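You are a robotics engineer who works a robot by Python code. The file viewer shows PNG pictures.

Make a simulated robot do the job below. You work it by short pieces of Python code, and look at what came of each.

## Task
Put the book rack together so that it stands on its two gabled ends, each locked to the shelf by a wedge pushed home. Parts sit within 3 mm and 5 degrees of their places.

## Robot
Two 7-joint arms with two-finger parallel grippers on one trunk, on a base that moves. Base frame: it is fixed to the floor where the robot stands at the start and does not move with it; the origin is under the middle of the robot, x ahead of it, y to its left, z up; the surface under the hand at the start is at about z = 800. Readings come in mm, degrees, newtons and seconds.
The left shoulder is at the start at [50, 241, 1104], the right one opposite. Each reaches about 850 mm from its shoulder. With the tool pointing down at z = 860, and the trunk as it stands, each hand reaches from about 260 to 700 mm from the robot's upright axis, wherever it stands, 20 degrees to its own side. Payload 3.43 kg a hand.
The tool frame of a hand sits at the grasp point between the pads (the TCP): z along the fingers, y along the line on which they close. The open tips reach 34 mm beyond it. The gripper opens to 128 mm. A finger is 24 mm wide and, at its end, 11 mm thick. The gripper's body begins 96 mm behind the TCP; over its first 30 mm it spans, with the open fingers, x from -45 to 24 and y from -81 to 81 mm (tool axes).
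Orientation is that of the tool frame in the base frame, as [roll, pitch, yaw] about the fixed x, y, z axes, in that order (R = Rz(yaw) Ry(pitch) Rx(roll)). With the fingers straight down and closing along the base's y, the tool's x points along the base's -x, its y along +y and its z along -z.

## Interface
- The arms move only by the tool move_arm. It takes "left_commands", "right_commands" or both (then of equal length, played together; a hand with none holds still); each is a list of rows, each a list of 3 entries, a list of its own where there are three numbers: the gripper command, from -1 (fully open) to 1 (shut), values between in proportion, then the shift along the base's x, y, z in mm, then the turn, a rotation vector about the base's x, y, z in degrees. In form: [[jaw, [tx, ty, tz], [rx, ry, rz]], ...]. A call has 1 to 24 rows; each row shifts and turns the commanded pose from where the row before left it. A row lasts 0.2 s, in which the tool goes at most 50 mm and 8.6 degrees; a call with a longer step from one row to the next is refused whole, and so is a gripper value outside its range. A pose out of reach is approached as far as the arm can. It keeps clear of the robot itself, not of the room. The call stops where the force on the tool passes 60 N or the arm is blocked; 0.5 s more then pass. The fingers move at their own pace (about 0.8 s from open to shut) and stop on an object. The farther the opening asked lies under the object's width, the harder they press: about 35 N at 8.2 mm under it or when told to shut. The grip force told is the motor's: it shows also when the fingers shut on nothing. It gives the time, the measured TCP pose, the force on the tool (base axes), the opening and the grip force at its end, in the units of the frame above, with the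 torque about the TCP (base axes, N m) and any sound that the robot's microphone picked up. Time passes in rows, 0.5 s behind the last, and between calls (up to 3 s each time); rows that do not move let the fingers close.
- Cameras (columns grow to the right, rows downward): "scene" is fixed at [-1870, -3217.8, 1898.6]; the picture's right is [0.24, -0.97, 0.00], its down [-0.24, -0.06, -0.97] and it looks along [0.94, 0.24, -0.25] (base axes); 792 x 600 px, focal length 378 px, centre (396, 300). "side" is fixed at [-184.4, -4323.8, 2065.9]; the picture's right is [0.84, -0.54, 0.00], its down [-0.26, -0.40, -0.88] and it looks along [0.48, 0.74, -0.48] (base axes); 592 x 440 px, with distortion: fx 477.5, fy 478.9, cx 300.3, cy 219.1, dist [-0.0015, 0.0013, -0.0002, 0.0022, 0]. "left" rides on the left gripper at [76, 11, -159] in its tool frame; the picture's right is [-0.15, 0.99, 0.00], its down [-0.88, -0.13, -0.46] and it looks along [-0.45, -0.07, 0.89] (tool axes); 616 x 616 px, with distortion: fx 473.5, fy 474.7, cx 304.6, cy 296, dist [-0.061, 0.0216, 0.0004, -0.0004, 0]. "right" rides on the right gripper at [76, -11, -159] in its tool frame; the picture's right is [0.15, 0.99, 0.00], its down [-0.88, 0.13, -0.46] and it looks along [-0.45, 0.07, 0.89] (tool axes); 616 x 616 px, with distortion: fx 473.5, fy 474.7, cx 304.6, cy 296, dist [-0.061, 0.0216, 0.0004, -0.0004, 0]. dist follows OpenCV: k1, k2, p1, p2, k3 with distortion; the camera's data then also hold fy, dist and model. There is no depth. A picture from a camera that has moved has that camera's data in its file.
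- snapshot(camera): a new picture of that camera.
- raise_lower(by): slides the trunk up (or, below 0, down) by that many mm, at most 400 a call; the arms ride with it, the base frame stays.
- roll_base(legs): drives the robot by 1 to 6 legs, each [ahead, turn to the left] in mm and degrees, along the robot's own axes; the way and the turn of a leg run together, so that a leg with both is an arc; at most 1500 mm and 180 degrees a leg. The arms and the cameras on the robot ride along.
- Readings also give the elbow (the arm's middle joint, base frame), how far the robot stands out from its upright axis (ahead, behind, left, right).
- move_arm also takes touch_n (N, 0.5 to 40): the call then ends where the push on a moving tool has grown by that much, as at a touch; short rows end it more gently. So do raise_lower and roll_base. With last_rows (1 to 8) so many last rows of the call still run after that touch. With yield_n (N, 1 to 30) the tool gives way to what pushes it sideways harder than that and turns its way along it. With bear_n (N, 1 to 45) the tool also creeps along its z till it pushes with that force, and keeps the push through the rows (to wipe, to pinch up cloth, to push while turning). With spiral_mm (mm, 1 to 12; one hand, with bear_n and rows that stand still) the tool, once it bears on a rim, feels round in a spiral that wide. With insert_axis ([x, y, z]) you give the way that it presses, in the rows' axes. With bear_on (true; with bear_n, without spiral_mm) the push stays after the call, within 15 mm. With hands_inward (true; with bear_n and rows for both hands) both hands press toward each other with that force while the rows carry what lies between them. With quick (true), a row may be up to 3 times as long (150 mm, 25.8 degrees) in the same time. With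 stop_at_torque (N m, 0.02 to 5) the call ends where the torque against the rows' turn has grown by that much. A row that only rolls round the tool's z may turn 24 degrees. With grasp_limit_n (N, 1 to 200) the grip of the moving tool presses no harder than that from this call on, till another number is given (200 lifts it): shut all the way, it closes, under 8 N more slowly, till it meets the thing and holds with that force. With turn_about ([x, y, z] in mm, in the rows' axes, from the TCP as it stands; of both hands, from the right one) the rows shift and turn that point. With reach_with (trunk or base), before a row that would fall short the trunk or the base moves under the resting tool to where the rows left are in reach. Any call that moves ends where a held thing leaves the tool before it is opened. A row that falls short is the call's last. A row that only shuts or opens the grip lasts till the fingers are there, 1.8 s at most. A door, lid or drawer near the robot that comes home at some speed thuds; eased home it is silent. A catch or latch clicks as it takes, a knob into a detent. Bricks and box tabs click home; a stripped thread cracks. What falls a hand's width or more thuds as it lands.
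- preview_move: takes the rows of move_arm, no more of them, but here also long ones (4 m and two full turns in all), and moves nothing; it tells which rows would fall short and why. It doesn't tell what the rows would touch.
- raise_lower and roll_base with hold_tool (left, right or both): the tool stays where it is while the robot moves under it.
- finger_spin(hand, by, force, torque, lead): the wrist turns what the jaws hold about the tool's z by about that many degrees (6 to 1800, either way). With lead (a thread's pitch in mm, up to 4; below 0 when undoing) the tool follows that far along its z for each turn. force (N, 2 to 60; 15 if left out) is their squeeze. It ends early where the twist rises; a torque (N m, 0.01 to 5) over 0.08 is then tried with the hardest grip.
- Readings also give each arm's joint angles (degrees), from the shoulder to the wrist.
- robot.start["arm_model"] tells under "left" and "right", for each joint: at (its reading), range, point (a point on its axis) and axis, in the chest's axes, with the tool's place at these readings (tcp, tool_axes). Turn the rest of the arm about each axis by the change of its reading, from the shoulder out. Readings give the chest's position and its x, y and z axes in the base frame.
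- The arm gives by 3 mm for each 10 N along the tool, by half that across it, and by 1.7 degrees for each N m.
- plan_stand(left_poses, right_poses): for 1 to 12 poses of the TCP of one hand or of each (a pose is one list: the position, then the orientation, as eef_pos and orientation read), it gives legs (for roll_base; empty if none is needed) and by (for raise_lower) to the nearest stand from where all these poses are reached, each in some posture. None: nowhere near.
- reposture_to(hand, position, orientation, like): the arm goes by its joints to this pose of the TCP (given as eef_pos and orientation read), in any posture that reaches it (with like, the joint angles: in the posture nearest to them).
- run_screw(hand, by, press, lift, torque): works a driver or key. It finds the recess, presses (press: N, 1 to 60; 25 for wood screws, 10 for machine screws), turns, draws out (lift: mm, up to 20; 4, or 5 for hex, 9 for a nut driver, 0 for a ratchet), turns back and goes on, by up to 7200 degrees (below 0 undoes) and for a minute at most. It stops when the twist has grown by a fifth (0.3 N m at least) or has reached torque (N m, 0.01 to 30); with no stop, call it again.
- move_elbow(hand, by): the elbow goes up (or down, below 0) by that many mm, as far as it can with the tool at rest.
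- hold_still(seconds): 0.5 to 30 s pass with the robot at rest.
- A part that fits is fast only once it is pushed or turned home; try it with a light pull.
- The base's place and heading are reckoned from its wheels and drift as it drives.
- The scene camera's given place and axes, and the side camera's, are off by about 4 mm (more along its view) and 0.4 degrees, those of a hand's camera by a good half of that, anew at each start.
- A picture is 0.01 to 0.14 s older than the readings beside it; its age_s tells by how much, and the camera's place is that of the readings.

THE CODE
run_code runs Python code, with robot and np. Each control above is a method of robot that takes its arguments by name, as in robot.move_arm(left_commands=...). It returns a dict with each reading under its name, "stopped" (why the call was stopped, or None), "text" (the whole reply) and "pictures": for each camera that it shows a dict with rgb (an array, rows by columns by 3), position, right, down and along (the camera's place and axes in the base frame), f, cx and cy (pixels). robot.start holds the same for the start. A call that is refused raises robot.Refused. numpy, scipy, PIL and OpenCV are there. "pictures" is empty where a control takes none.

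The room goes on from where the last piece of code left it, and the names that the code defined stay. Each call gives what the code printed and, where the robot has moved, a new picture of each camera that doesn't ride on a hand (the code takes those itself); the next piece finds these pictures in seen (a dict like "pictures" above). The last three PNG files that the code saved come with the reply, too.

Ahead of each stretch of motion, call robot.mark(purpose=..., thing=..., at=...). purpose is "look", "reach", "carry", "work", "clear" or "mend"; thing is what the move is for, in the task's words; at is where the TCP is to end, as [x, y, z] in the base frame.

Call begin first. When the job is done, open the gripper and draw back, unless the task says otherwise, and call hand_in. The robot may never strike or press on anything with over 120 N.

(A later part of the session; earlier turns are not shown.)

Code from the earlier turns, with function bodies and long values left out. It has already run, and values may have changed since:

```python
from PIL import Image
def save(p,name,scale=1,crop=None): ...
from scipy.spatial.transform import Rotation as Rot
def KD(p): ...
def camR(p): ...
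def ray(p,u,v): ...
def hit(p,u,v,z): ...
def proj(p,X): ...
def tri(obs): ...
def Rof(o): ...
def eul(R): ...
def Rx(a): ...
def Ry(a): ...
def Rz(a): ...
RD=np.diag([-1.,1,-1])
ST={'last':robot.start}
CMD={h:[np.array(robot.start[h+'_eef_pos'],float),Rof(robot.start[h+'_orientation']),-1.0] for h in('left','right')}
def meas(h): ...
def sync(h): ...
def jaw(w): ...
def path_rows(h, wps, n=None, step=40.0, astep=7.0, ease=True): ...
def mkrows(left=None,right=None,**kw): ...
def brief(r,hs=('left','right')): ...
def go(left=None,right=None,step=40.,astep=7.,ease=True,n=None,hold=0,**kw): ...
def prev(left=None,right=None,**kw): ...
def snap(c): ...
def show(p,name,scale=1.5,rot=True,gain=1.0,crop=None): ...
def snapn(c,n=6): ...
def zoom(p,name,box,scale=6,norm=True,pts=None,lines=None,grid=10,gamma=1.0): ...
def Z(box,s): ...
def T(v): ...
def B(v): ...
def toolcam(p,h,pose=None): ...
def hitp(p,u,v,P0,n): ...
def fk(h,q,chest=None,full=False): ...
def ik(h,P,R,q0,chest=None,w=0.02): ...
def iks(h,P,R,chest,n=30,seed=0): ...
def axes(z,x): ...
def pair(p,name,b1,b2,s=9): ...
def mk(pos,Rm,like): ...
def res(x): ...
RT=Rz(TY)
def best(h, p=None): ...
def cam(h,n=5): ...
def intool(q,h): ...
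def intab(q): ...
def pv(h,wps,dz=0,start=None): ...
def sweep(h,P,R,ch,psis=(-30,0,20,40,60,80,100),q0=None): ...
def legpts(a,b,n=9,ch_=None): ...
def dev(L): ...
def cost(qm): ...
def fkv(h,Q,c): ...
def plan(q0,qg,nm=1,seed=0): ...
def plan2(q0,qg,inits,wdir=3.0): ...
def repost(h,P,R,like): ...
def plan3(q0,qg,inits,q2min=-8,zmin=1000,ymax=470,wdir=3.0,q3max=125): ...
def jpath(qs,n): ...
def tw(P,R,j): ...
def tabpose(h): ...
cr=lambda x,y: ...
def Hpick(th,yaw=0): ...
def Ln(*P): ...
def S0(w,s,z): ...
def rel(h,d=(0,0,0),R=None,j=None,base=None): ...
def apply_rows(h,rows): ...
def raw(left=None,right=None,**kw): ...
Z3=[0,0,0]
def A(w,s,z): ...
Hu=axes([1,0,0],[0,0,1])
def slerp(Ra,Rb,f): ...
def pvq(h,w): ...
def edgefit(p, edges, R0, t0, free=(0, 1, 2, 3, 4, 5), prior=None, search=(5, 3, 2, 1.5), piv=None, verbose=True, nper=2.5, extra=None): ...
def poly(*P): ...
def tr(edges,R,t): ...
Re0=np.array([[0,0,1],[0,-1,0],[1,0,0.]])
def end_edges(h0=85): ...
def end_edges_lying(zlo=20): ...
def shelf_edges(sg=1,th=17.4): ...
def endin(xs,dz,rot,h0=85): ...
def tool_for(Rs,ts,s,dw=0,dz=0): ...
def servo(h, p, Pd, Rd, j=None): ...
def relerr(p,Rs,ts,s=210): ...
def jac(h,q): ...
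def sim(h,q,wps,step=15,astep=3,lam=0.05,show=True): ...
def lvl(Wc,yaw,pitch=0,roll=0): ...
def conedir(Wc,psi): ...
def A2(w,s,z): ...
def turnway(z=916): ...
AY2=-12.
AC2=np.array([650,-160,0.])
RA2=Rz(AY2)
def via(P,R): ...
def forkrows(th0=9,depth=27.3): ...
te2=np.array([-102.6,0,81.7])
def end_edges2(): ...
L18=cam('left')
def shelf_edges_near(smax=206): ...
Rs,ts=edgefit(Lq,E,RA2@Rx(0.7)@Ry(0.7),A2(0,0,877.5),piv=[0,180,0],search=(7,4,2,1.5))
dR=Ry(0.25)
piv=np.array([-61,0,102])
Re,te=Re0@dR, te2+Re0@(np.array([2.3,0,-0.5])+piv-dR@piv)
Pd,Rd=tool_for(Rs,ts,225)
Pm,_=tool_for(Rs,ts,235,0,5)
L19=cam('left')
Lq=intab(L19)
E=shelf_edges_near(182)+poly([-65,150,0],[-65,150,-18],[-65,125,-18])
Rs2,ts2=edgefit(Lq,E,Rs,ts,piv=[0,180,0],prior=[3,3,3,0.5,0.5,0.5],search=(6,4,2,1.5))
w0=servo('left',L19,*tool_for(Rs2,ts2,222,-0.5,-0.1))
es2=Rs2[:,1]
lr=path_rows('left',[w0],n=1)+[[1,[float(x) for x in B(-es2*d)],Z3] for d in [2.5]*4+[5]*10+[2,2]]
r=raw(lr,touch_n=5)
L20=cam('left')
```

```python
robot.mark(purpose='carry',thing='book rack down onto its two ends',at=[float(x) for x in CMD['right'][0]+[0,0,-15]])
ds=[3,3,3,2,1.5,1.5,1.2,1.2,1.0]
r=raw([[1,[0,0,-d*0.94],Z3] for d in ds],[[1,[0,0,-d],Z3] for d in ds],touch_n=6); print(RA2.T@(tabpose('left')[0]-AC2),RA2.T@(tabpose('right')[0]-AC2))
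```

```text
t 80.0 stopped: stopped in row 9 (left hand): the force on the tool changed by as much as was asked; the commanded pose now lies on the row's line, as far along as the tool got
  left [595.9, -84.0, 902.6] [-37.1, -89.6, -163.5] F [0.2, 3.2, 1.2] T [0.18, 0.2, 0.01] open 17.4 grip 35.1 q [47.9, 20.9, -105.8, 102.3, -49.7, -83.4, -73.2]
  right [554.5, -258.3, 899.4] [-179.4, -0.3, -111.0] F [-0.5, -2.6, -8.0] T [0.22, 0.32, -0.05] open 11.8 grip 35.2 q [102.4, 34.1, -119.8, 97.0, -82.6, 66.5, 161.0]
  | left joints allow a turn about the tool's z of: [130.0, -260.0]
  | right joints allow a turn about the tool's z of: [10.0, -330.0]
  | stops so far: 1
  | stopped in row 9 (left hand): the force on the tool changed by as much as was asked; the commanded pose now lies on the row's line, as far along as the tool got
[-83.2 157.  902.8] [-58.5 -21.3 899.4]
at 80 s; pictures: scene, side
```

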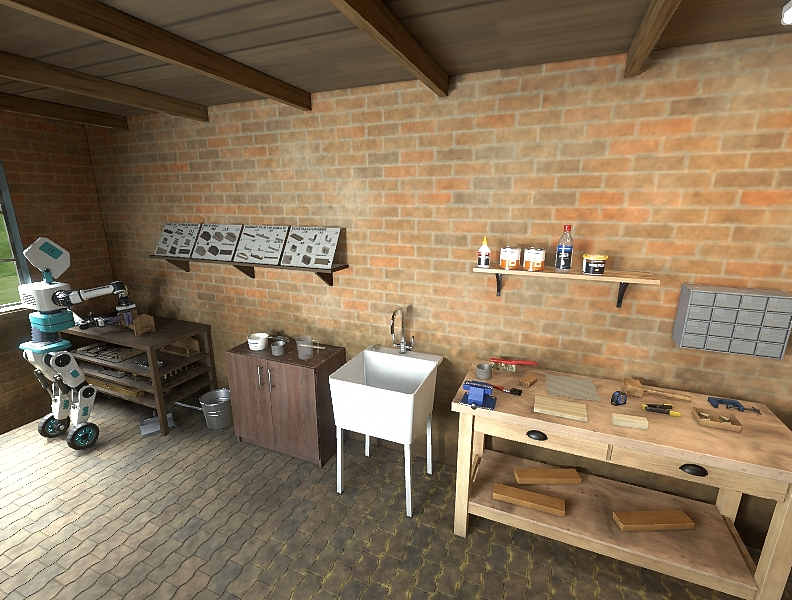

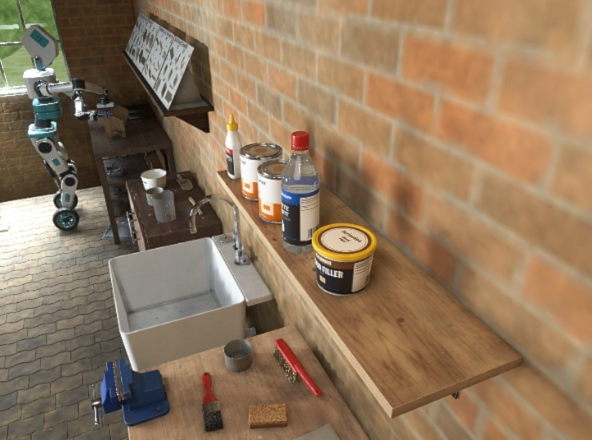

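```python
Pn,Rn=tabpose('left'); Pr,Rr=tabpose('right')
W2c=np.array([669.5,201.4,0]);W2y=-15.6; W1c=np.array([687.5,372.3,0]);W1y=3.9
def wpick(c,y,z): return (c+Rz(y)@[42,0,z],Rz(y)@RD)
HP=np.array([560,-40,1035.]); HR=Rz(-85)@Hu
toW=[(Pn-Rn[:,2]*48+[0,0,8],Rn),([575,130,965],axes([0.85,-0.15,-0.5],[0.35,0.8,0.5])),([660,185,965],axes([0.45,-0.1,-0.9],[-0.55,0.75,-0.3])),wpick(W2c,W2y,915)]
up=[wpick(W2c,W2y,842),wpick(W2c,W2y,890),([640,110,1000],slerp(Rz(W2y)@RD,HR,0.55)),(HP,HR)]
w1=[(HP-HR[:,2]*60,HR),([640,230,1010],slerp(HR,Rz(W1y)@RD,0.5)),wpick(W1c,W1y,915),wpick(W1c,W1y,842)]
print(pvq('left',toW+up+w1)); _=sim('left',ST['last']['left_joint angles'],toW+up+w1)
RH=Rz(-175)@RD
rway=[(Pr+[0,0,60],Rr),([575,-130,1060],Rz(-245)@RD),(HP+[0,-28,150],RH),(HP+[0,-28,65],RH),(HP+[0,-60,85],RH),(A2(0,-190,1090),Rz(AY2-270)@RA2.T@RA2@Rx(0)@RD),(A2(0,-185,918),Rz(AY2-270)@RD),(A2(0,-185,1050),Rz(AY2-270)@RD),(HP+[0,-28,150],RH),(A2(0,200,1090),Rz(AY2-90)@RD),(A2(0,185,918),Rz(AY2-90)@RD)]
print(pvq('right',rway)); _=sim('right',ST['last']['right_joint angles'],rway)
```

```text
every row is in reach
    [  46.   23. -108.  110.  -53.  -90.  -77.] elbow [367. 353. 993.]
    [ 45.  46. -74. 138.  -1. -82. -49.] elbow [ 328.  460. 1044.]
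    [  46.   29.  -36.  107.   40. -100.   -9.] elbow [ 372.  392. 1022.]
    [  62.   11.  -36.   58.   38. -108.    8.] elbow [ 440.  297. 1072.]
    [ 57.  10. -37.  52.  36. -99.   6.] elbow [ 428.  291. 1048.]
    [  60.   11.  -36.   57.   37. -105.    8.] elbow [ 436.  296. 1062.]
    [  57.    4.   -0.   53.   62. -124.   62.] elbow [ 434.  271. 1053.]
    [  18.  -28.   15.  102.   62. -104.  111.] elbow [265. 110. 946.]
    [  19.  -23.   21.  104.   69. -110.  114.] elbow [276. 137. 936.]
    [  59.   16.    0.   53.   63. -129.   60.] elbow [ 428.  337. 1067.]
    [  67.   24.  -31.   42.   39. -102.    5.] elbow [ 433.  367. 1104.]
    [ 63.  22. -32.  35.  38. -92.   2.] elbow [ 429.  355. 1084.]
every row is in reach
    [ 109.   36. -117.   98.  -77.   73.  159.] elbow [ 413. -399. 1279.]
    [ 116.   32. -107.   97.  -69.   85.  125.] elbow [ 411. -381. 1315.]
    [120.  21. -91.  83. -63. 102.  60.] elbow [ 420. -324. 1349.]
    [113.  24. -96.  93. -69.  93.  63.] elbow [ 432. -339. 1314.]
    [115.  29. -95.  94. -68.  96.  60.] elbow [ 419. -363. 1319.]
    [ 119.   54. -110.   84.  -74.   95.  130.] elbow [ 339. -471. 1293.]
    [ 102.   55. -117.   89.  -82.   74.  133.] elbow [ 354. -474. 1235.]
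    [ 115.   55. -112.   87.  -76.   90.  132.] elbow [ 342. -474. 1280.]
    [119.  21. -91.  83. -63. 102.  60.] elbow [ 421. -324. 1348.]
    [104. -15. -93.  23. -79. 100. -39.] elbow [ 449. -134. 1272.]
    [ 88.  -6. -99.  41. -84.  83. -32.] elbow [ 469. -181. 1190.]
at 80 s; pictures: scene, side
```

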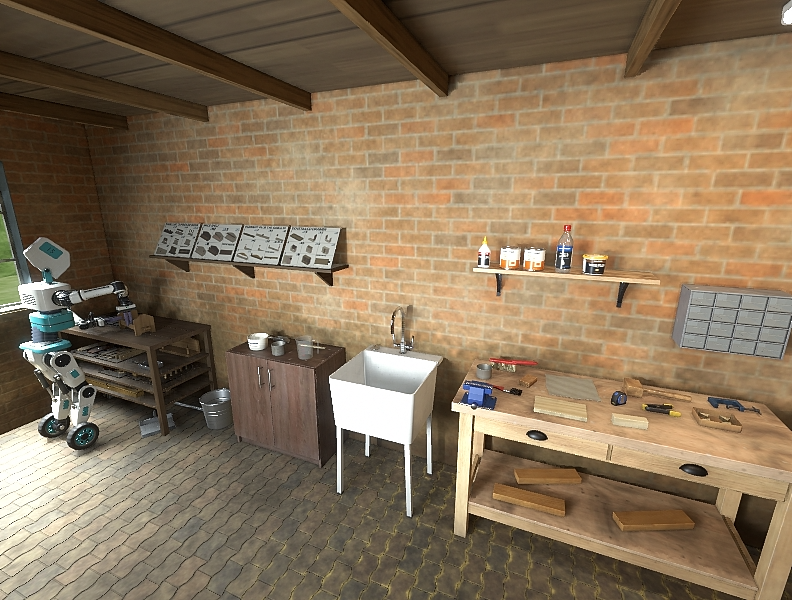

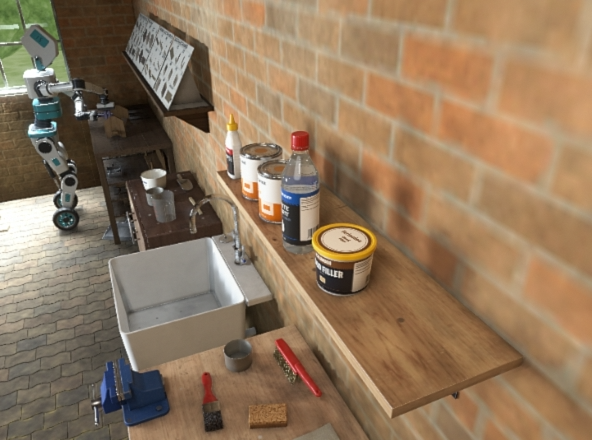

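```python
def wpick(c,y,z): return (c+Rz(y)@[42,0,z],Rz(y+180)@RD)
def pitchpose(Wc,yaw,pitch): return lvl(Wc,yaw,-pitch)
Hd=axes([1,0,0],[0,0,-1])
toW=[(Pn-Rn[:,2]*48+[0,0,8],Rn),pitchpose([380,170,990],-12,15),pitchpose([500,225,1085],-14,45),pitchpose([620,215,1140],-15,72),wpick(W2c,W2y,910)]
print([p[0] for p in toW])
for hp,hh in[([560,-40,1035],-85),([620,-20,1035],-85),([600,0,1035],-65),([640,40,1035],-70)]:
    HP=np.array(hp,float); HR=Rz(hh)@Hd; print(hp,hh)
    up=[wpick(W2c,W2y,842),wpick(W2c,W2y,890),((HP+[710,190,950])/2+[0,10,15],slerp(wpick(W2c,W2y,0)[1],HR,0.5)),(HP,HR)]
    w1=[(HP-HR[:,2]*60,HR),((HP+[730,375,915])/2+[0,40,30],slerp(HR,wpick(W1c,W1y,0)[1],0.5)),wpick(W1c,W1y,915),wpick(W1c,W1y,842),wpick(W1c,W1y,890),((HP+[730,375,950])/2+[0,10,15],slerp(wpick(W1c,W1y,0)[1],HR,0.5)),(HP,HR)]
    try: print(pvq('left',toW+up+w1))
    except robot.Refused as e: print(e)
    _=sim('left',ST['last']['left_joint angles'],toW+up+w1)
```

```text
[array([554.3,  20.5, 910.6]), array([603. , 122.6, 928.9]), array([661.9, 184.6, 918.1]), array([690.4, 196.1, 915.6]), array([710. , 190.1, 910. ])]
[560, -40, 1035] -85
every row is in reach
    [  46.   23. -108.  110.  -53.  -90.  -77.] elbow [367. 353. 993.]
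    [  58.   45. -103.  126.  -29.  -73.  -80.] elbow [ 355.  457. 1075.]
    [  81.   52. -102.  116.   32.  -53. -107.] elbow [ 366.  482. 1166.]
    [  91.   39. -102.   89.   79.  -64. -141.] elbow [ 417.  428. 1201.]
    [  89.   22. -101.   58.   95.  -80. -160.] elbow [ 458.  346. 1195.]
    [  83.   19. -102.   52.   93.  -74. -162.] elbow [ 458.  333. 1159.]
    [  87.   21. -101.   57.   95.  -78. -160.] elbow [ 458.  343. 1185.]
    [  82.   26.  -83.   55.  132.  -89. -123.] elbow [ 446.  371. 1166.]
    [ 53.  41. -72. 102. 156. -28. -95.] elbow [ 363.  437. 1057.]
    [ 49.  49. -68. 104. 159. -35. -97.] elbow [ 330.  473. 1067.]
    [  81.   38.  -78.   53.  129.  -96. -122.] elbow [ 415.  426. 1165.]
    [  87.   33.  -95.   43.   93.  -83. -167.] elbow [ 432.  403. 1185.]
    [  79.   29.  -95.   35.   93.  -76. -170.] elbow [ 437.  384. 1148.]
    [  84.   32.  -95.   41.   93.  -81. -168.] elbow [ 433.  399. 1173.]
    [  80.   36.  -78.   56.  128.  -93. -118.] elbow [ 420.  419. 1163.]
    [ 50.  40. -69. 102. 151. -29. -91.] elbow [ 359.  435. 1048.]
[620, -20, 1035] -85
every row is in reach
    [  46.   23. -108.  110.  -53.  -90.  -77.] elbow [367. 353. 993.]
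    [  58.   45. -103.  126.  -29.  -73.  -80.] elbow [ 355.  457. 1075.]
    [  81.   52. -102.  116.   32.  -53. -107.] elbow [ 366.  482. 1166.]
    [  91.   39. -102.   89.   79.  -64. -141.] elbow [ 417.  428. 1201.]
    [  89.   22. -101.   58.   95.  -80. -160.] elbow [ 458.  346. 1195.]
    [  83.   19. -102.   52.   93.  -74. -162.] elbow [ 458.  333. 1159.]
    [  87.   21. -101.   57.   95.  -78. -160.] elbow [ 458.  343. 1185.]
    [  83.   19.  -81.   39.  130.  -96. -129.] elbow [ 459.  334. 1169.]
    [ 55.  36. -69.  87. 156. -39. -94.] elbow [ 379.  419. 1058.]
    [ 52.  44. -66.  89. 158. -45. -96.] elbow [ 354.  453. 1065.]
    [  83.   29.  -79.   35.  127. -102. -129.] elbow [ 440.  385. 1171.]
    [  88.   33.  -98.   43.   95.  -82. -167.] elbow [ 432.  403. 1189.]
    [  80.   29.  -98.   35.   95.  -76. -170.] elbow [ 438.  384. 1151.]
    [  85.   32.  -98.   41.   95.  -80. -168.] elbow [ 434.  399. 1176.]
    [  83.   29.  -79.   39.  128.  -99. -125.] elbow [ 442.  382. 1170.]
    [ 53.  36. -67.  87. 153. -39. -92.] elbow [ 377.  417. 1053.]
[600, 0, 1035] -65
every row is in reach
    [  46.   23. -108.  110.  -53.  -90.  -77.] elbow [367. 353. 993.]
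    [  58.   45. -103.  126.  -29.  -73.  -80.] elbow [ 355.  457. 1075.]
    [  81.   52. -102.  116.   32.  -53. -107.] elbow [ 366.  482. 1166.]
    [  91.   39. -102.   89.   79.  -64. -141.] elbow [ 417.  428. 1201.]
    [  89.   22. -101.   58.   95.  -80. -160.] elbow [ 458.  346. 1195.]
    [  83.   19. -102.   52.   93.  -74. -162.] elbow [ 458.  333. 1159.]
    [  87.   21. -101.   57.   95.  -78. -160.] elbow [ 458.  343. 1185.]
    [  80.   34.  -81.   63.  132.  -78. -121.] elbow [ 426.  409. 1159.]
    [ 46.  46. -68. 111. 156.  -6. -97.] elbow [ 331.  462. 1050.]
    [  36.   56.  -59.  117.  158.  -12. -100.] elbow [ 281.  497. 1056.]
    [  76.   44.  -73.   58.  128.  -87. -119.] elbow [ 393.  452. 1153.]
    [  85.   33.  -92.   43.   91.  -84. -167.] elbow [ 432.  403. 1181.]
    [  78.   29.  -92.   35.   91.  -77. -170.] elbow [ 436.  384. 1145.]
    [  83.   32.  -92.   41.   90.  -82. -168.] elbow [ 433.  399. 1169.]
    [  76.   43.  -72.   62.  127.  -84. -115.] elbow [ 398.  446. 1151.]
    [ 44.  46. -66. 111. 145.  -7. -87.] elbow [ 328.  460. 1044.]
[640, 40, 1035] -70
every row is in reach
    [  46.   23. -108.  110.  -53.  -90.  -77.] elbow [367. 353. 993.]
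    [  58.   45. -103.  126.  -29.  -73.  -80.] elbow [ 355.  457. 1075.]
    [  81.   52. -102.  116.   32.  -53. -107.] elbow [ 366.  482. 1166.]
    [  91.   39. -102.   89.   79.  -64. -141.] elbow [ 417.  428. 1201.]
    [  89.   22. -101.   58.   95.  -80. -160.] elbow [ 458.  346. 1195.]
    [  83.   19. -102.   52.   93.  -74. -162.] elbow [ 458.  333. 1159.]
    [  87.   21. -101.   57.   95.  -78. -160.] elbow [ 458.  343. 1185.]
    [  81.   29.  -80.   49.  132.  -88. -127.] elbow [ 441.  382. 1163.]
    [ 50.  47. -66.  98. 161. -24. -99.] elbow [ 339.  464. 1063.]
    [  44.   56.  -61.  101.  164.  -30. -102.] elbow [ 300.  497. 1074.]
    [  81.   37.  -76.   40.  128.  -96. -127.] elbow [ 420.  419. 1165.]
    [  87.   33.  -96.   43.   94.  -83. -167.] elbow [ 432.  403. 1187.]
    [  80.   29.  -96.   35.   94.  -76. -170.] elbow [ 438.  384. 1150.]
    [  85.   32.  -96.   41.   94.  -80. -168.] elbow [ 434.  399. 1174.]
    [  80.   36.  -76.   46.  128.  -92. -123.] elbow [ 421.  418. 1163.]
    [ 47.  46. -63.  98. 156. -25. -95.] elbow [ 336.  462. 1056.]
at 80 s; pictures: scene, side
```

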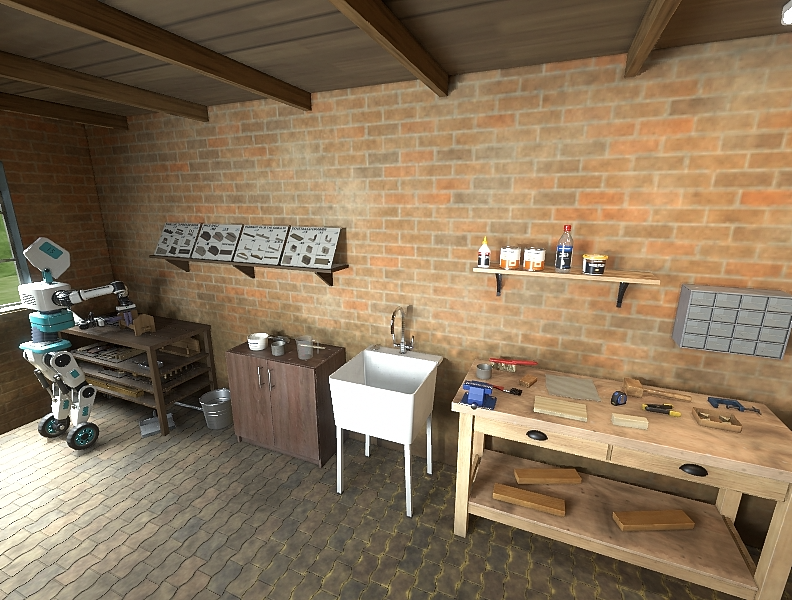

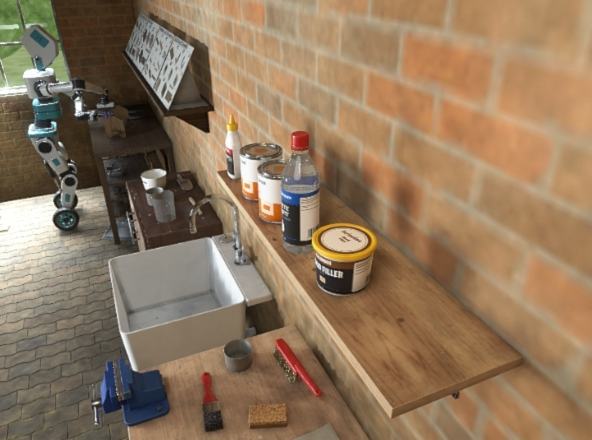

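```python
robot.mark(purpose='clear',thing='book rack',at=[float(x) for x in B(Pr+[0,0,60])])
jl,jr=jaw(46),jaw(40)
lr=[[1,Z3,Z3]]*2+[[jl,Z3,Z3]]*3+[[jl,[float(x) for x in B(-Rn[:,2]*d+[0,0,d*0.15])],Z3] for d in(10,22,24)]
rr=[[1,[0,0,-1.3],Z3],[1,[0,0,-1.0],Z3]]+[[jr,Z3,Z3]]*3+[[jr,[0,0,d],Z3] for d in(12,24,30)]
r=raw(lr,rr)
for h in('left','right'): CMD[h][0],CMD[h][1]=best(h)
L21=cam('left'); zoom(L21,'a.png',(0,0,616,420),2.4,gamma=0.8,grid=20)
```

```text
t 83.0 stopped: None
  left [543.2, -64.9, 909.3] [-30.1, -89.7, -170.5] F [0.3, 0.4, -0.7] T [-0.03, -0.02, 0.02] open 45.8 grip 0.2 q [44.1, 23.0, -108.2, 110.6, -54.4, -90.0, -77.5]
  right [555.8, -257.3, 964.0] [-179.7, -0.3, -111.1] F [1.0, -0.3, 0.1] T [0.0, 0.03, -0.02] open 39.7 grip 0.2 q [108.3, 35.5, -115.9, 97.7, -77.2, 73.7, 159.1]
  | left joints allow a turn about the tool's z of: [130.0, -260.0]
  | right joints allow a turn about the tool's z of: [10.0, -330.0]
  | stops so far: 1
at 83 s; pictures: scene, side, a.png
```

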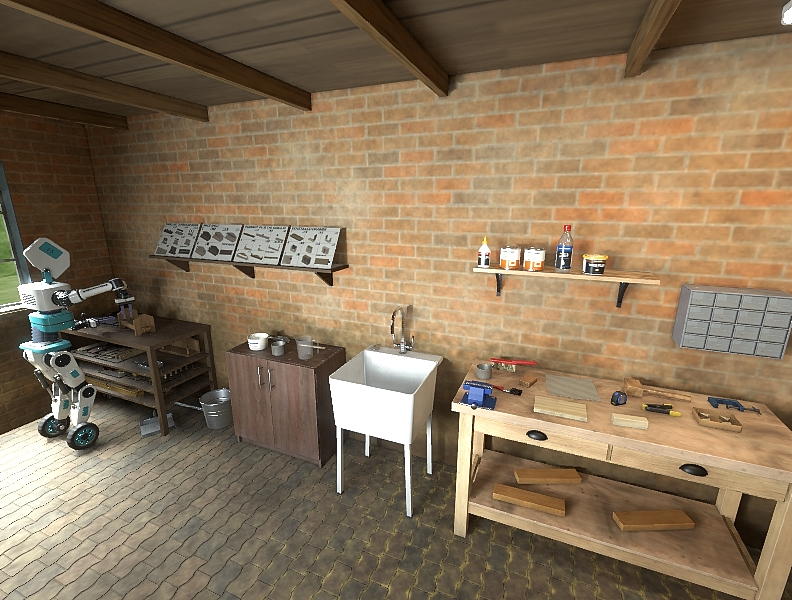

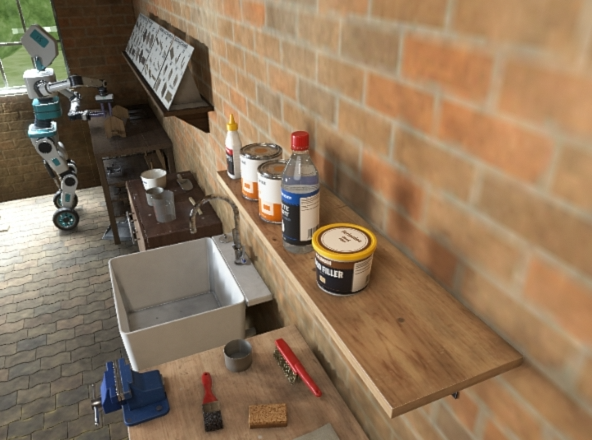

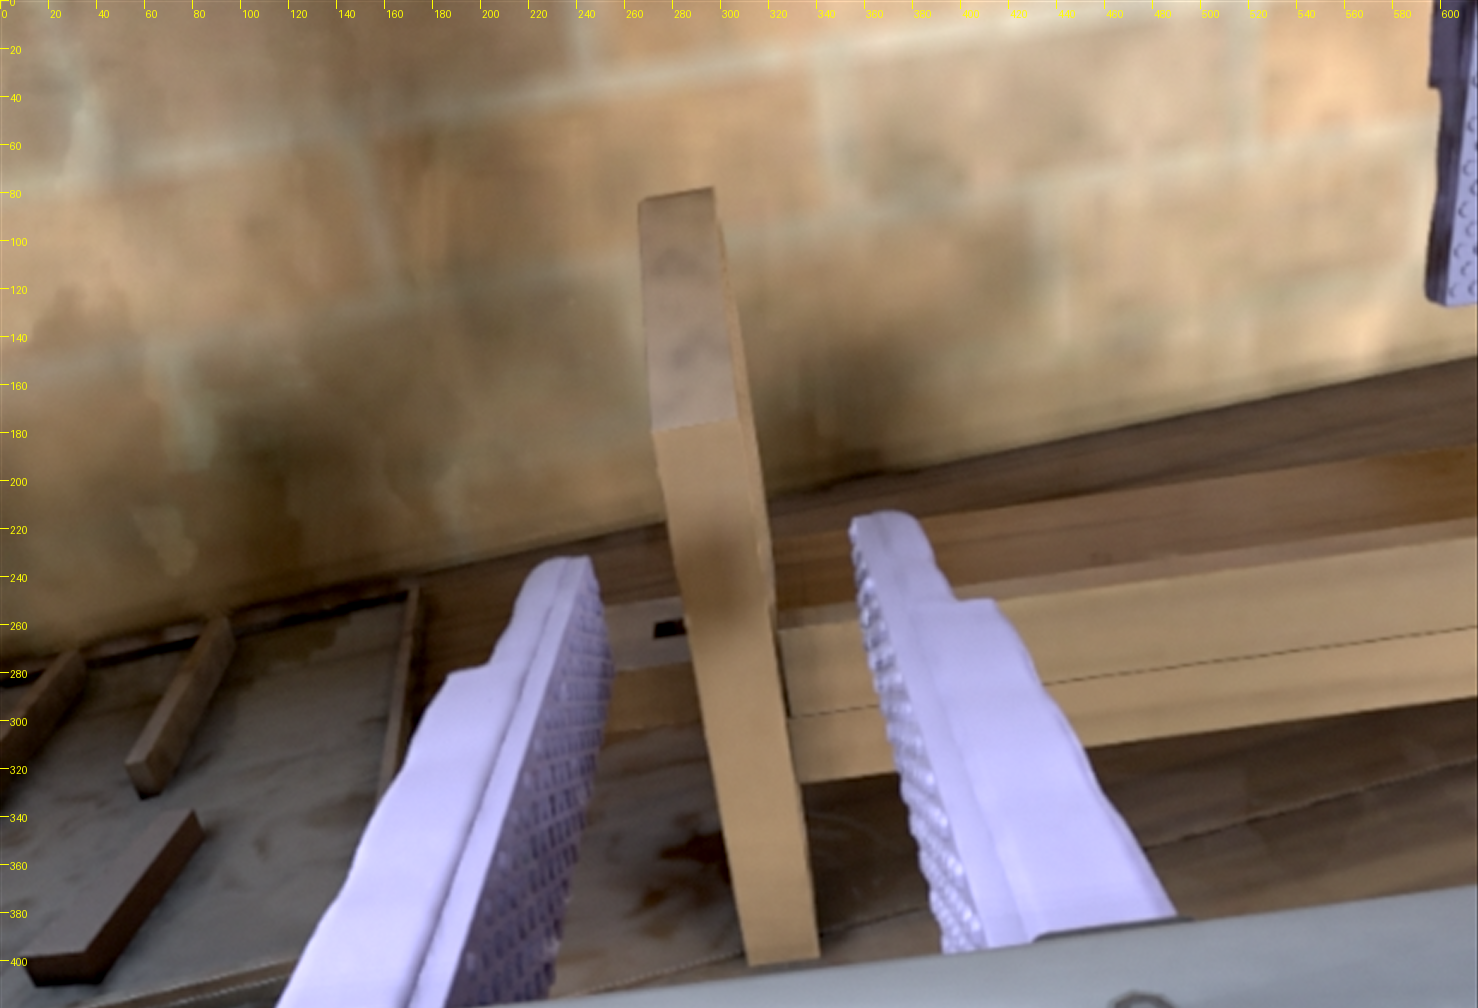

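```python
import inspect
print(CMD)
print(tabpose('left'), tabpose('right'))
```

```text
{'left': [array([543.3, -64.7, 910. ]), array([[-0. , -0.4,  0.9],
       [-0. , -0.9, -0.4],
       [ 1. , -0. ,  0. ]]), 0.28125], 'right': [array([ 556.1, -257.3,  963.7]), array([[-0.4, -0.9,  0. ],
       [-0.9,  0.4, -0. ],
       [ 0. , -0. , -1. ]]), 0.375]}
(array([546.7,  21.1, 910. ]), array([[-0. , -0.2,  1. ],
       [-0. , -1. , -0.2],
       [ 1. , -0. ,  0. ]])) (array([ 589.5, -167.1,  963.7]), array([[-0.2, -1. ,  0. ],
       [-1. ,  0.2, -0. ],
       [ 0. , -0. , -1. ]]))
at 83 s; pictures: none, as the robot has not moved
```

```python
pl=cam('left'); pr=cam('right')
Image.fromarray(np.asarray(pl['rgb']).astype(np.uint8)).save('L.png')
Image.fromarray(np.asarray(pr['rgb']).astype(np.uint8)).save('R.png')
ps=snapn('side',5)
Image.fromarray(np.asarray(ps['rgb']).astype(np.uint8)).resize((1184,880),Image.BICUBIC).save('S.png')
```

```text
at 83 s; pictures: L.png, R.png, S.png
```

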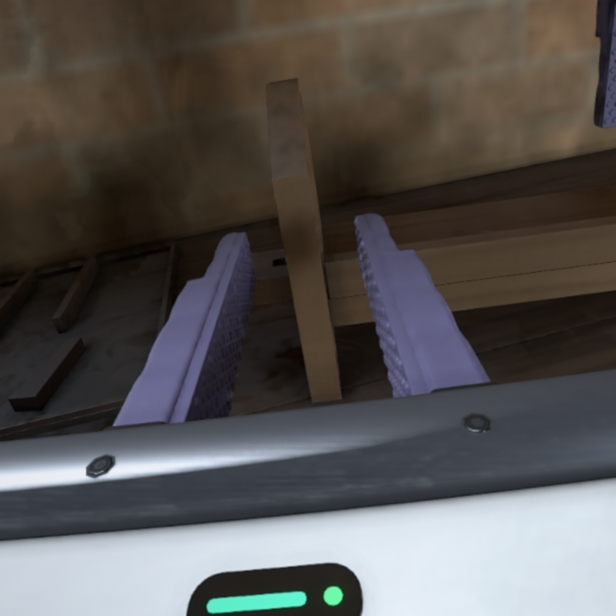

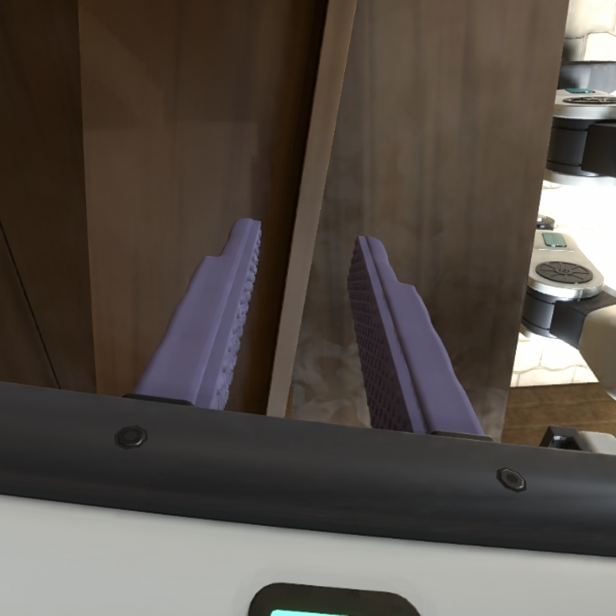

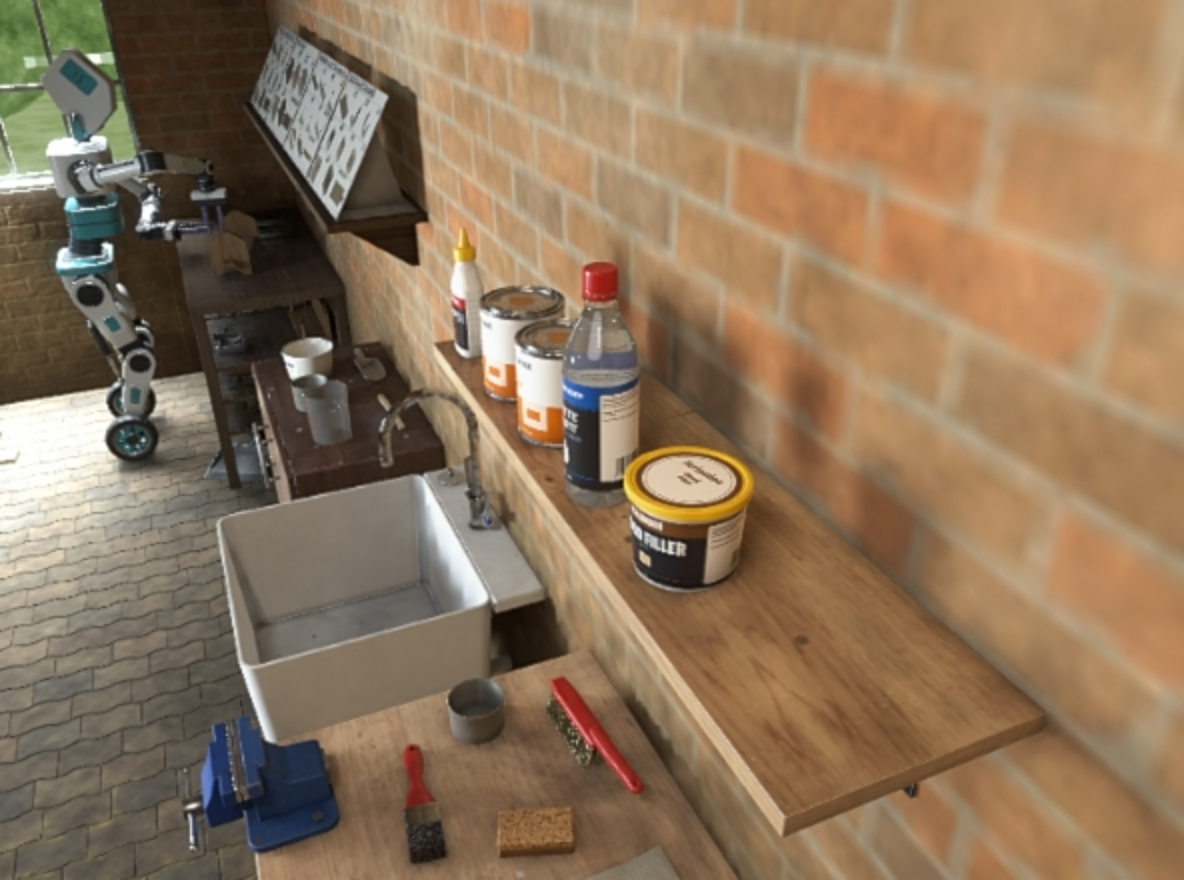

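```python
ql=ST['last']['left_joint angles']; qr=ST['last']['right_joint angles']
print(ql,qr)
wl=[pitchpose([352,150,965],-12,10)]+toW[2:]
for w in wl: print(w[0])
o=sim('left',ql,wl)
g=wpick(W2c,W2y,841.5)
HP=np.array([600,-30,1035.]); HR=Rz(-90)@Hd
o2=sim('left',o[-1],[g,wpick(W2c,W2y,890),(np.array([680,120,1010.]),slerp(g[1],HR,0.45)),(HP,HR)])
print('right')
wr=[(np.array([592,-160,1030.]),Rz(AY2-270+20)@RD),(np.array([600,-140,1100.]),Rz(-185)@RD)]
o3=sim('right',qr,wr)
print(pvq('left',wl)); print(pvq('right',wr))
```

```text
[44.1, 23.0, -108.2, 110.6, -54.4, -90.0, -77.5] [108.3, 35.5, -115.9, 97.7, -77.2, 73.7, 159.1]
[579.3 101.7 924. ]
[661.9 184.6 918.1]
[690.4 196.1 915.6]
[710.  190.1 910. ]
    [  52.   41. -105.  124.  -39.  -79.  -78.] elbow [ 355.  439. 1048.]
    [  80.   52. -101.  116.   32.  -54. -108.] elbow [ 365.  482. 1163.]
    [  90.   39. -101.   89.   79.  -64. -141.] elbow [ 417.  428. 1199.]
    [  89.   22. -100.   58.   95.  -81. -160.] elbow [ 457.  346. 1193.]
    [  82.   19. -101.   52.   93.  -74. -162.] elbow [ 458.  333. 1158.]
    [  87.   21. -100.   57.   94.  -79. -160.] elbow [ 458.  344. 1183.]
    [  87.    7.  -83.   13.  123. -108. -146.] elbow [ 472.  267. 1188.]
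    [ 54.  35. -67.  87. 152. -44. -92.] elbow [ 381.  411. 1051.]
right
    [ 113.   35. -110.   95.  -72.   82.  138.] elbow [ 408. -395. 1301.]
    [ 114.   31. -100.   88.  -70.   94.   61.] elbow [ 416. -376. 1310.]
every row is in reach
every row is in reach
at 83 s; pictures: scene, side
```

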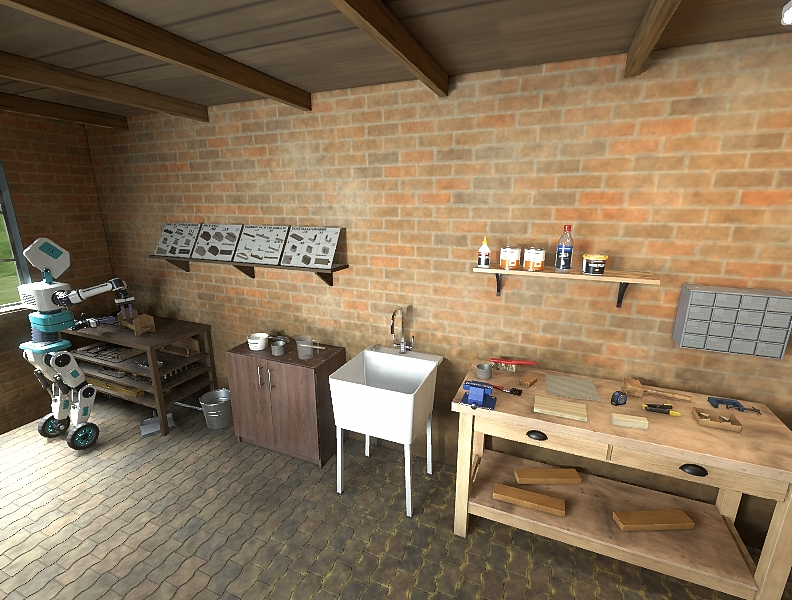

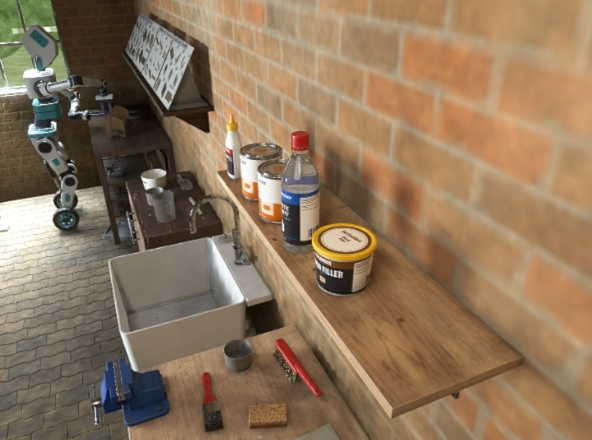

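```python
robot.mark(purpose='reach',thing='first wedge on the tray',at=[float(x) for x in B(g[0])])
j45=jaw(46)
r=go(left=[tw(P,R,j45) for P,R in wl],right=[tw(P,R,jaw(40)) for P,R in wr],step=35,astep=6.5)
pl=cam('left'); pr=cam('right'); PW2a=pl; PRw=pr
Image.fromarray(np.asarray(pl['rgb']).astype(np.uint8)).save('L.png')
Image.fromarray(np.asarray(pr['rgb']).astype(np.uint8)).save('R.png')
print(tabpose('left'),tabpose('right'))
```

```text
t 86.7 stopped: None
  left [728.1, 77.3, 909.4] [179.8, -0.1, -24.6] F [-0.2, -0.1, 0.3] T [0.0, 0.0, 0.01] open 45.8 grip 0.1 q [88.6, 22.0, -100.2, 58.1, 94.8, -80.1, -159.9]
  right [568.4, -232.0, 1098.0] [179.9, 0.0, -14.0] F [-0.2, -0.9, -0.1] T [0.01, 0.02, -0.04] open 39.7 grip 0.1 q [113.3, 31.5, -99.7, 88.6, -70.4, 93.3, 60.9]
  | left joints allow a turn about the tool's z of: [10.0, -330.0]
  | right joints allow a turn about the tool's z of: [130.0, -230.0]
  | stops so far: 1
(array([707.5, 190.1, 909.9]), array([[ 1. , -0.3,  0. ],
       [-0.3, -1. , -0. ],
       [ 0. ,  0. , -1. ]])) (array([ 598.1, -140.3, 1099. ]), array([[ 1. , -0.1,  0. ],
       [-0.1, -1. , -0. ],
       [ 0. ,  0. , -1. ]]))
at 87 s; pictures: scene, side, L.png, R.png
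```

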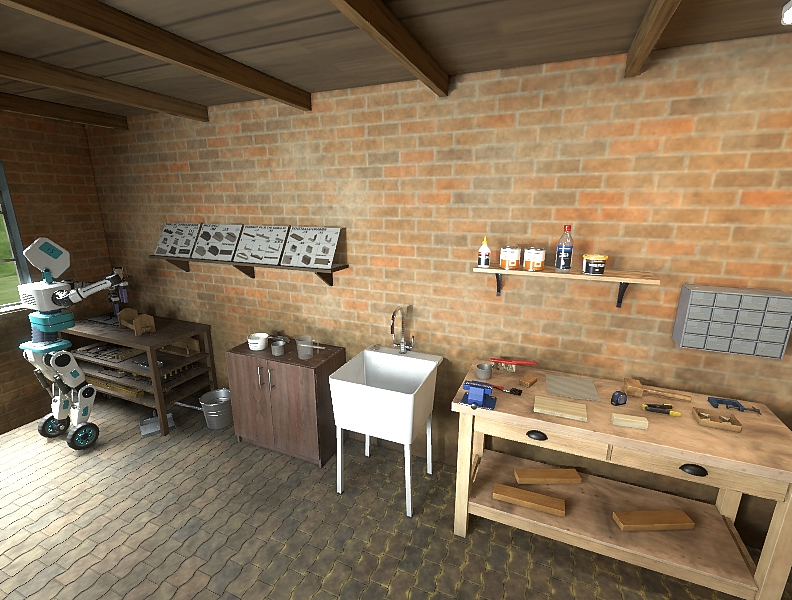

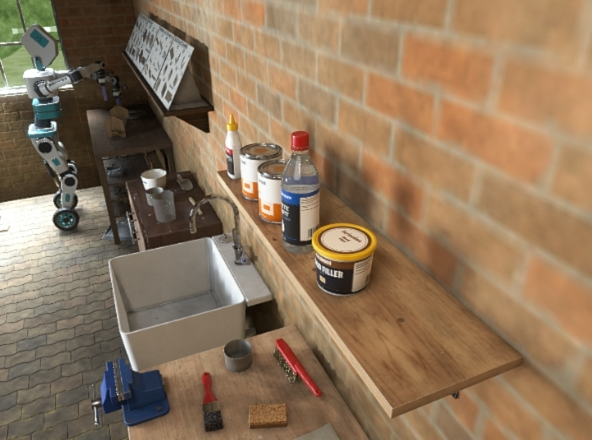

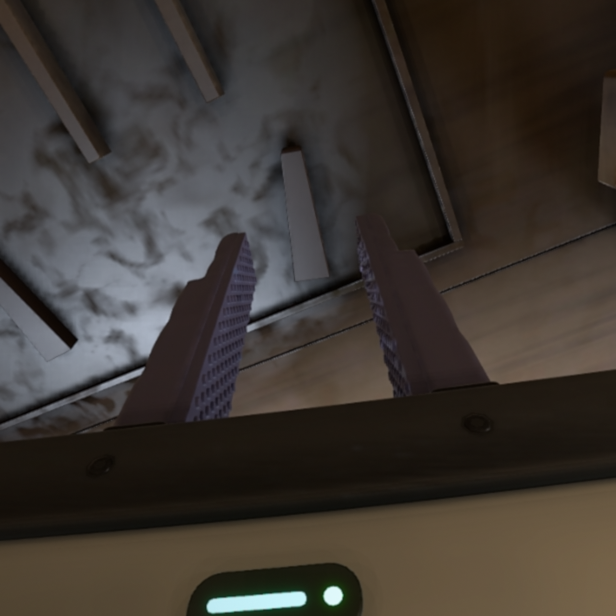

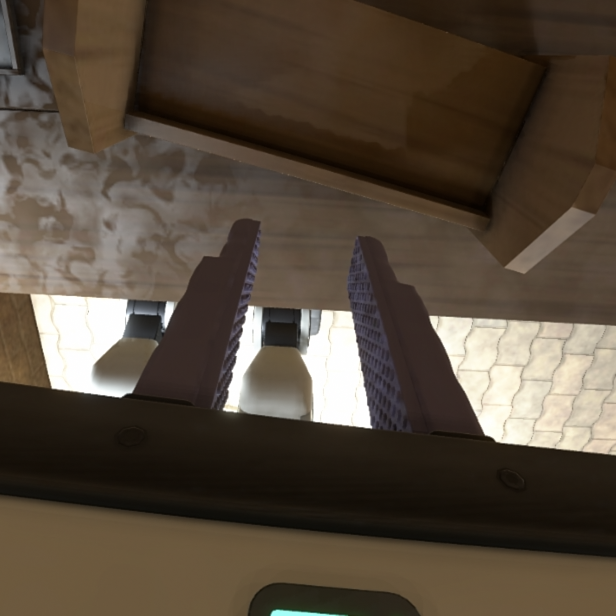

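```python
def wedge_pts(hw=10.15,tw_=5.55,L=74,t=12):
    # wedge frame: x from head(0) to tip(L), y across width, z thickness (0 = top face .. -t)
    return dict(h1=[0,hw,0],h2=[0,-hw,0],t1=[L,tw_,0],t2=[L,-tw_,0])
wp=wedge_pts()
Wtop=poly(wp['h1'],wp['t1'],wp['t2'],wp['h2'],wp['h1'])
q=intab(PW2a)
print(W2c,W2y)
R0=Rz(W2y); t0=np.array([W2c[0],W2c[1],818.])
Rw,tw0=edgefit(q,Wtop,R0,t0,free=(0,1,5),search=(6,4,2,1.5),piv=[42,0,0])
print(tw0,np.degrees(np.arctan2(Rw[1,0],Rw[0,0])))
zoom(q,'a.png',(250,125,370,300),5,lines=tr(Wtop,Rw,tw0),gamma=0.7)
zoom(PRw,'b.png',(440,30,616,290),4,gamma=0.7)
zoom(PRw,'c.png',(30,0,200,170),5,gamma=0.7)
```

```text
[669.5 201.4   0. ] -15.6
 fit [-2.21  0.32  0.56] +- [0.11 0.09 0.29] edge res [-0.48 -0.37 -0.26 -0.61]
[667.4 201.9 818. ] -15.040254231406992
at 87 s; pictures: a.png, b.png, c.png
```

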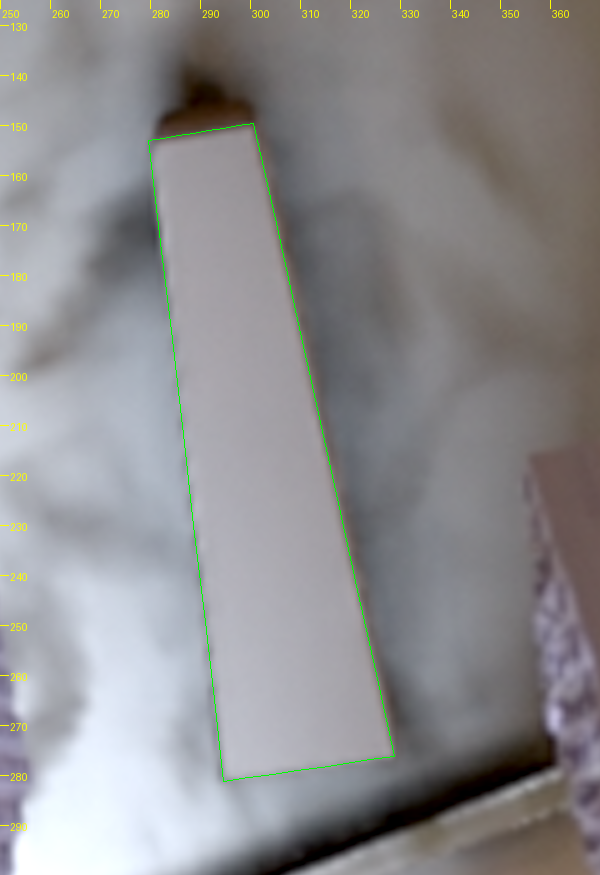

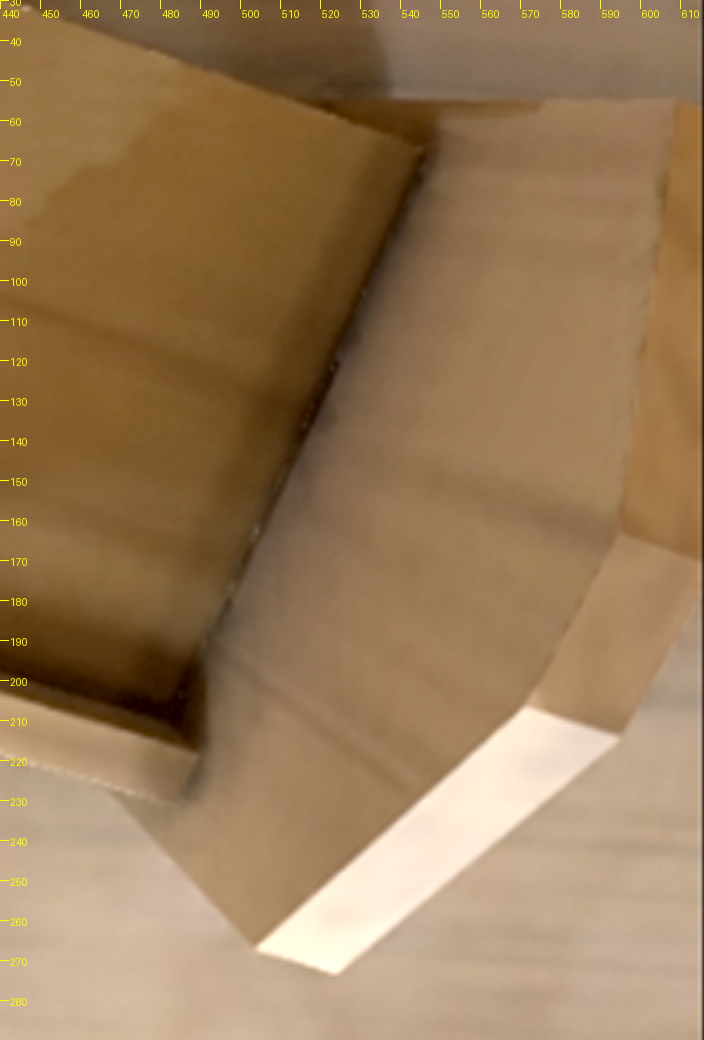

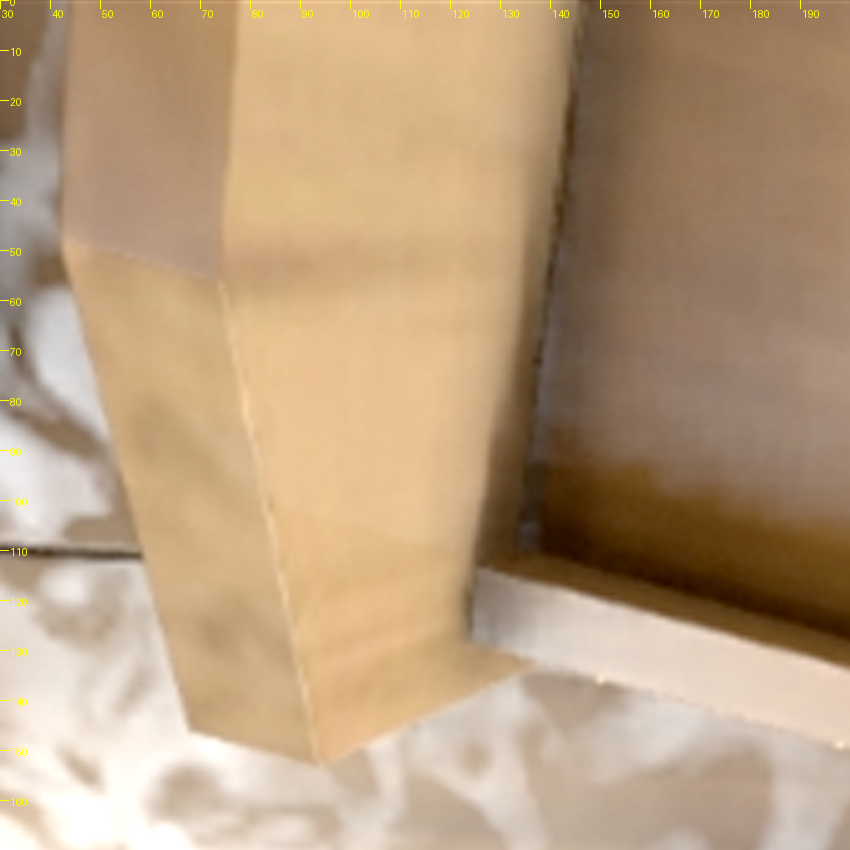

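```python
W2c=np.array([tw0[0],tw0[1],0]); W2y=-15.1
g=wpick(W2c,W2y,842)
w=servo('left',PW2a,g[0],g[1])
r=go(left=[w],step=22)
pl=cam('left'); q=intab(pl)
Rw,tw1=edgefit(q,Wtop,Rz(W2y),np.array([W2c[0],W2c[1],818.]),free=(0,1,2,5),search=(6,4,2,1.5),piv=[42,0,0])
print(tw1,np.degrees(np.arctan2(Rw[1,0],Rw[0,0])), tabpose('left'))
zoom(q,'a.png',(200,100,420,420),3,lines=tr(Wtop,Rw,tw1),gamma=0.7)
print('wedge head in tool',(RT.T@pl['R']).T@(tw1-T(pl['tcp'])))
```

```text
t 88.2 stopped: None
  left [730.5, 78.2, 841.2] [-179.6, 0.3, -24.2] F [-0.6, 0.2, -0.4] T [-0.02, 0.02, 0.01] open 45.8 grip 0.0 q [82.9, 18.9, -103.4, 52.1, 94.2, -73.9, -161.8]
  | left joints allow a turn about the tool's z of: [10.0, -330.0]
  | stops so far: 1
 fit [ 4.98 -2.93 11.15 -1.25] +- [0.3  0.16 0.56 0.47] edge res [ 0.26 -0.    0.56  0.04]
[671.6 198.7 829.2] -16.35155327969865 (array([709.8, 191.9, 841.5]), array([[ 1. , -0.3, -0. ],
       [-0.3, -1. ,  0. ],
       [-0. , -0. , -1. ]]))
wedge head in tool [-38.4   3.   12.9]
at 88 s; pictures: scene, side, a.png
```

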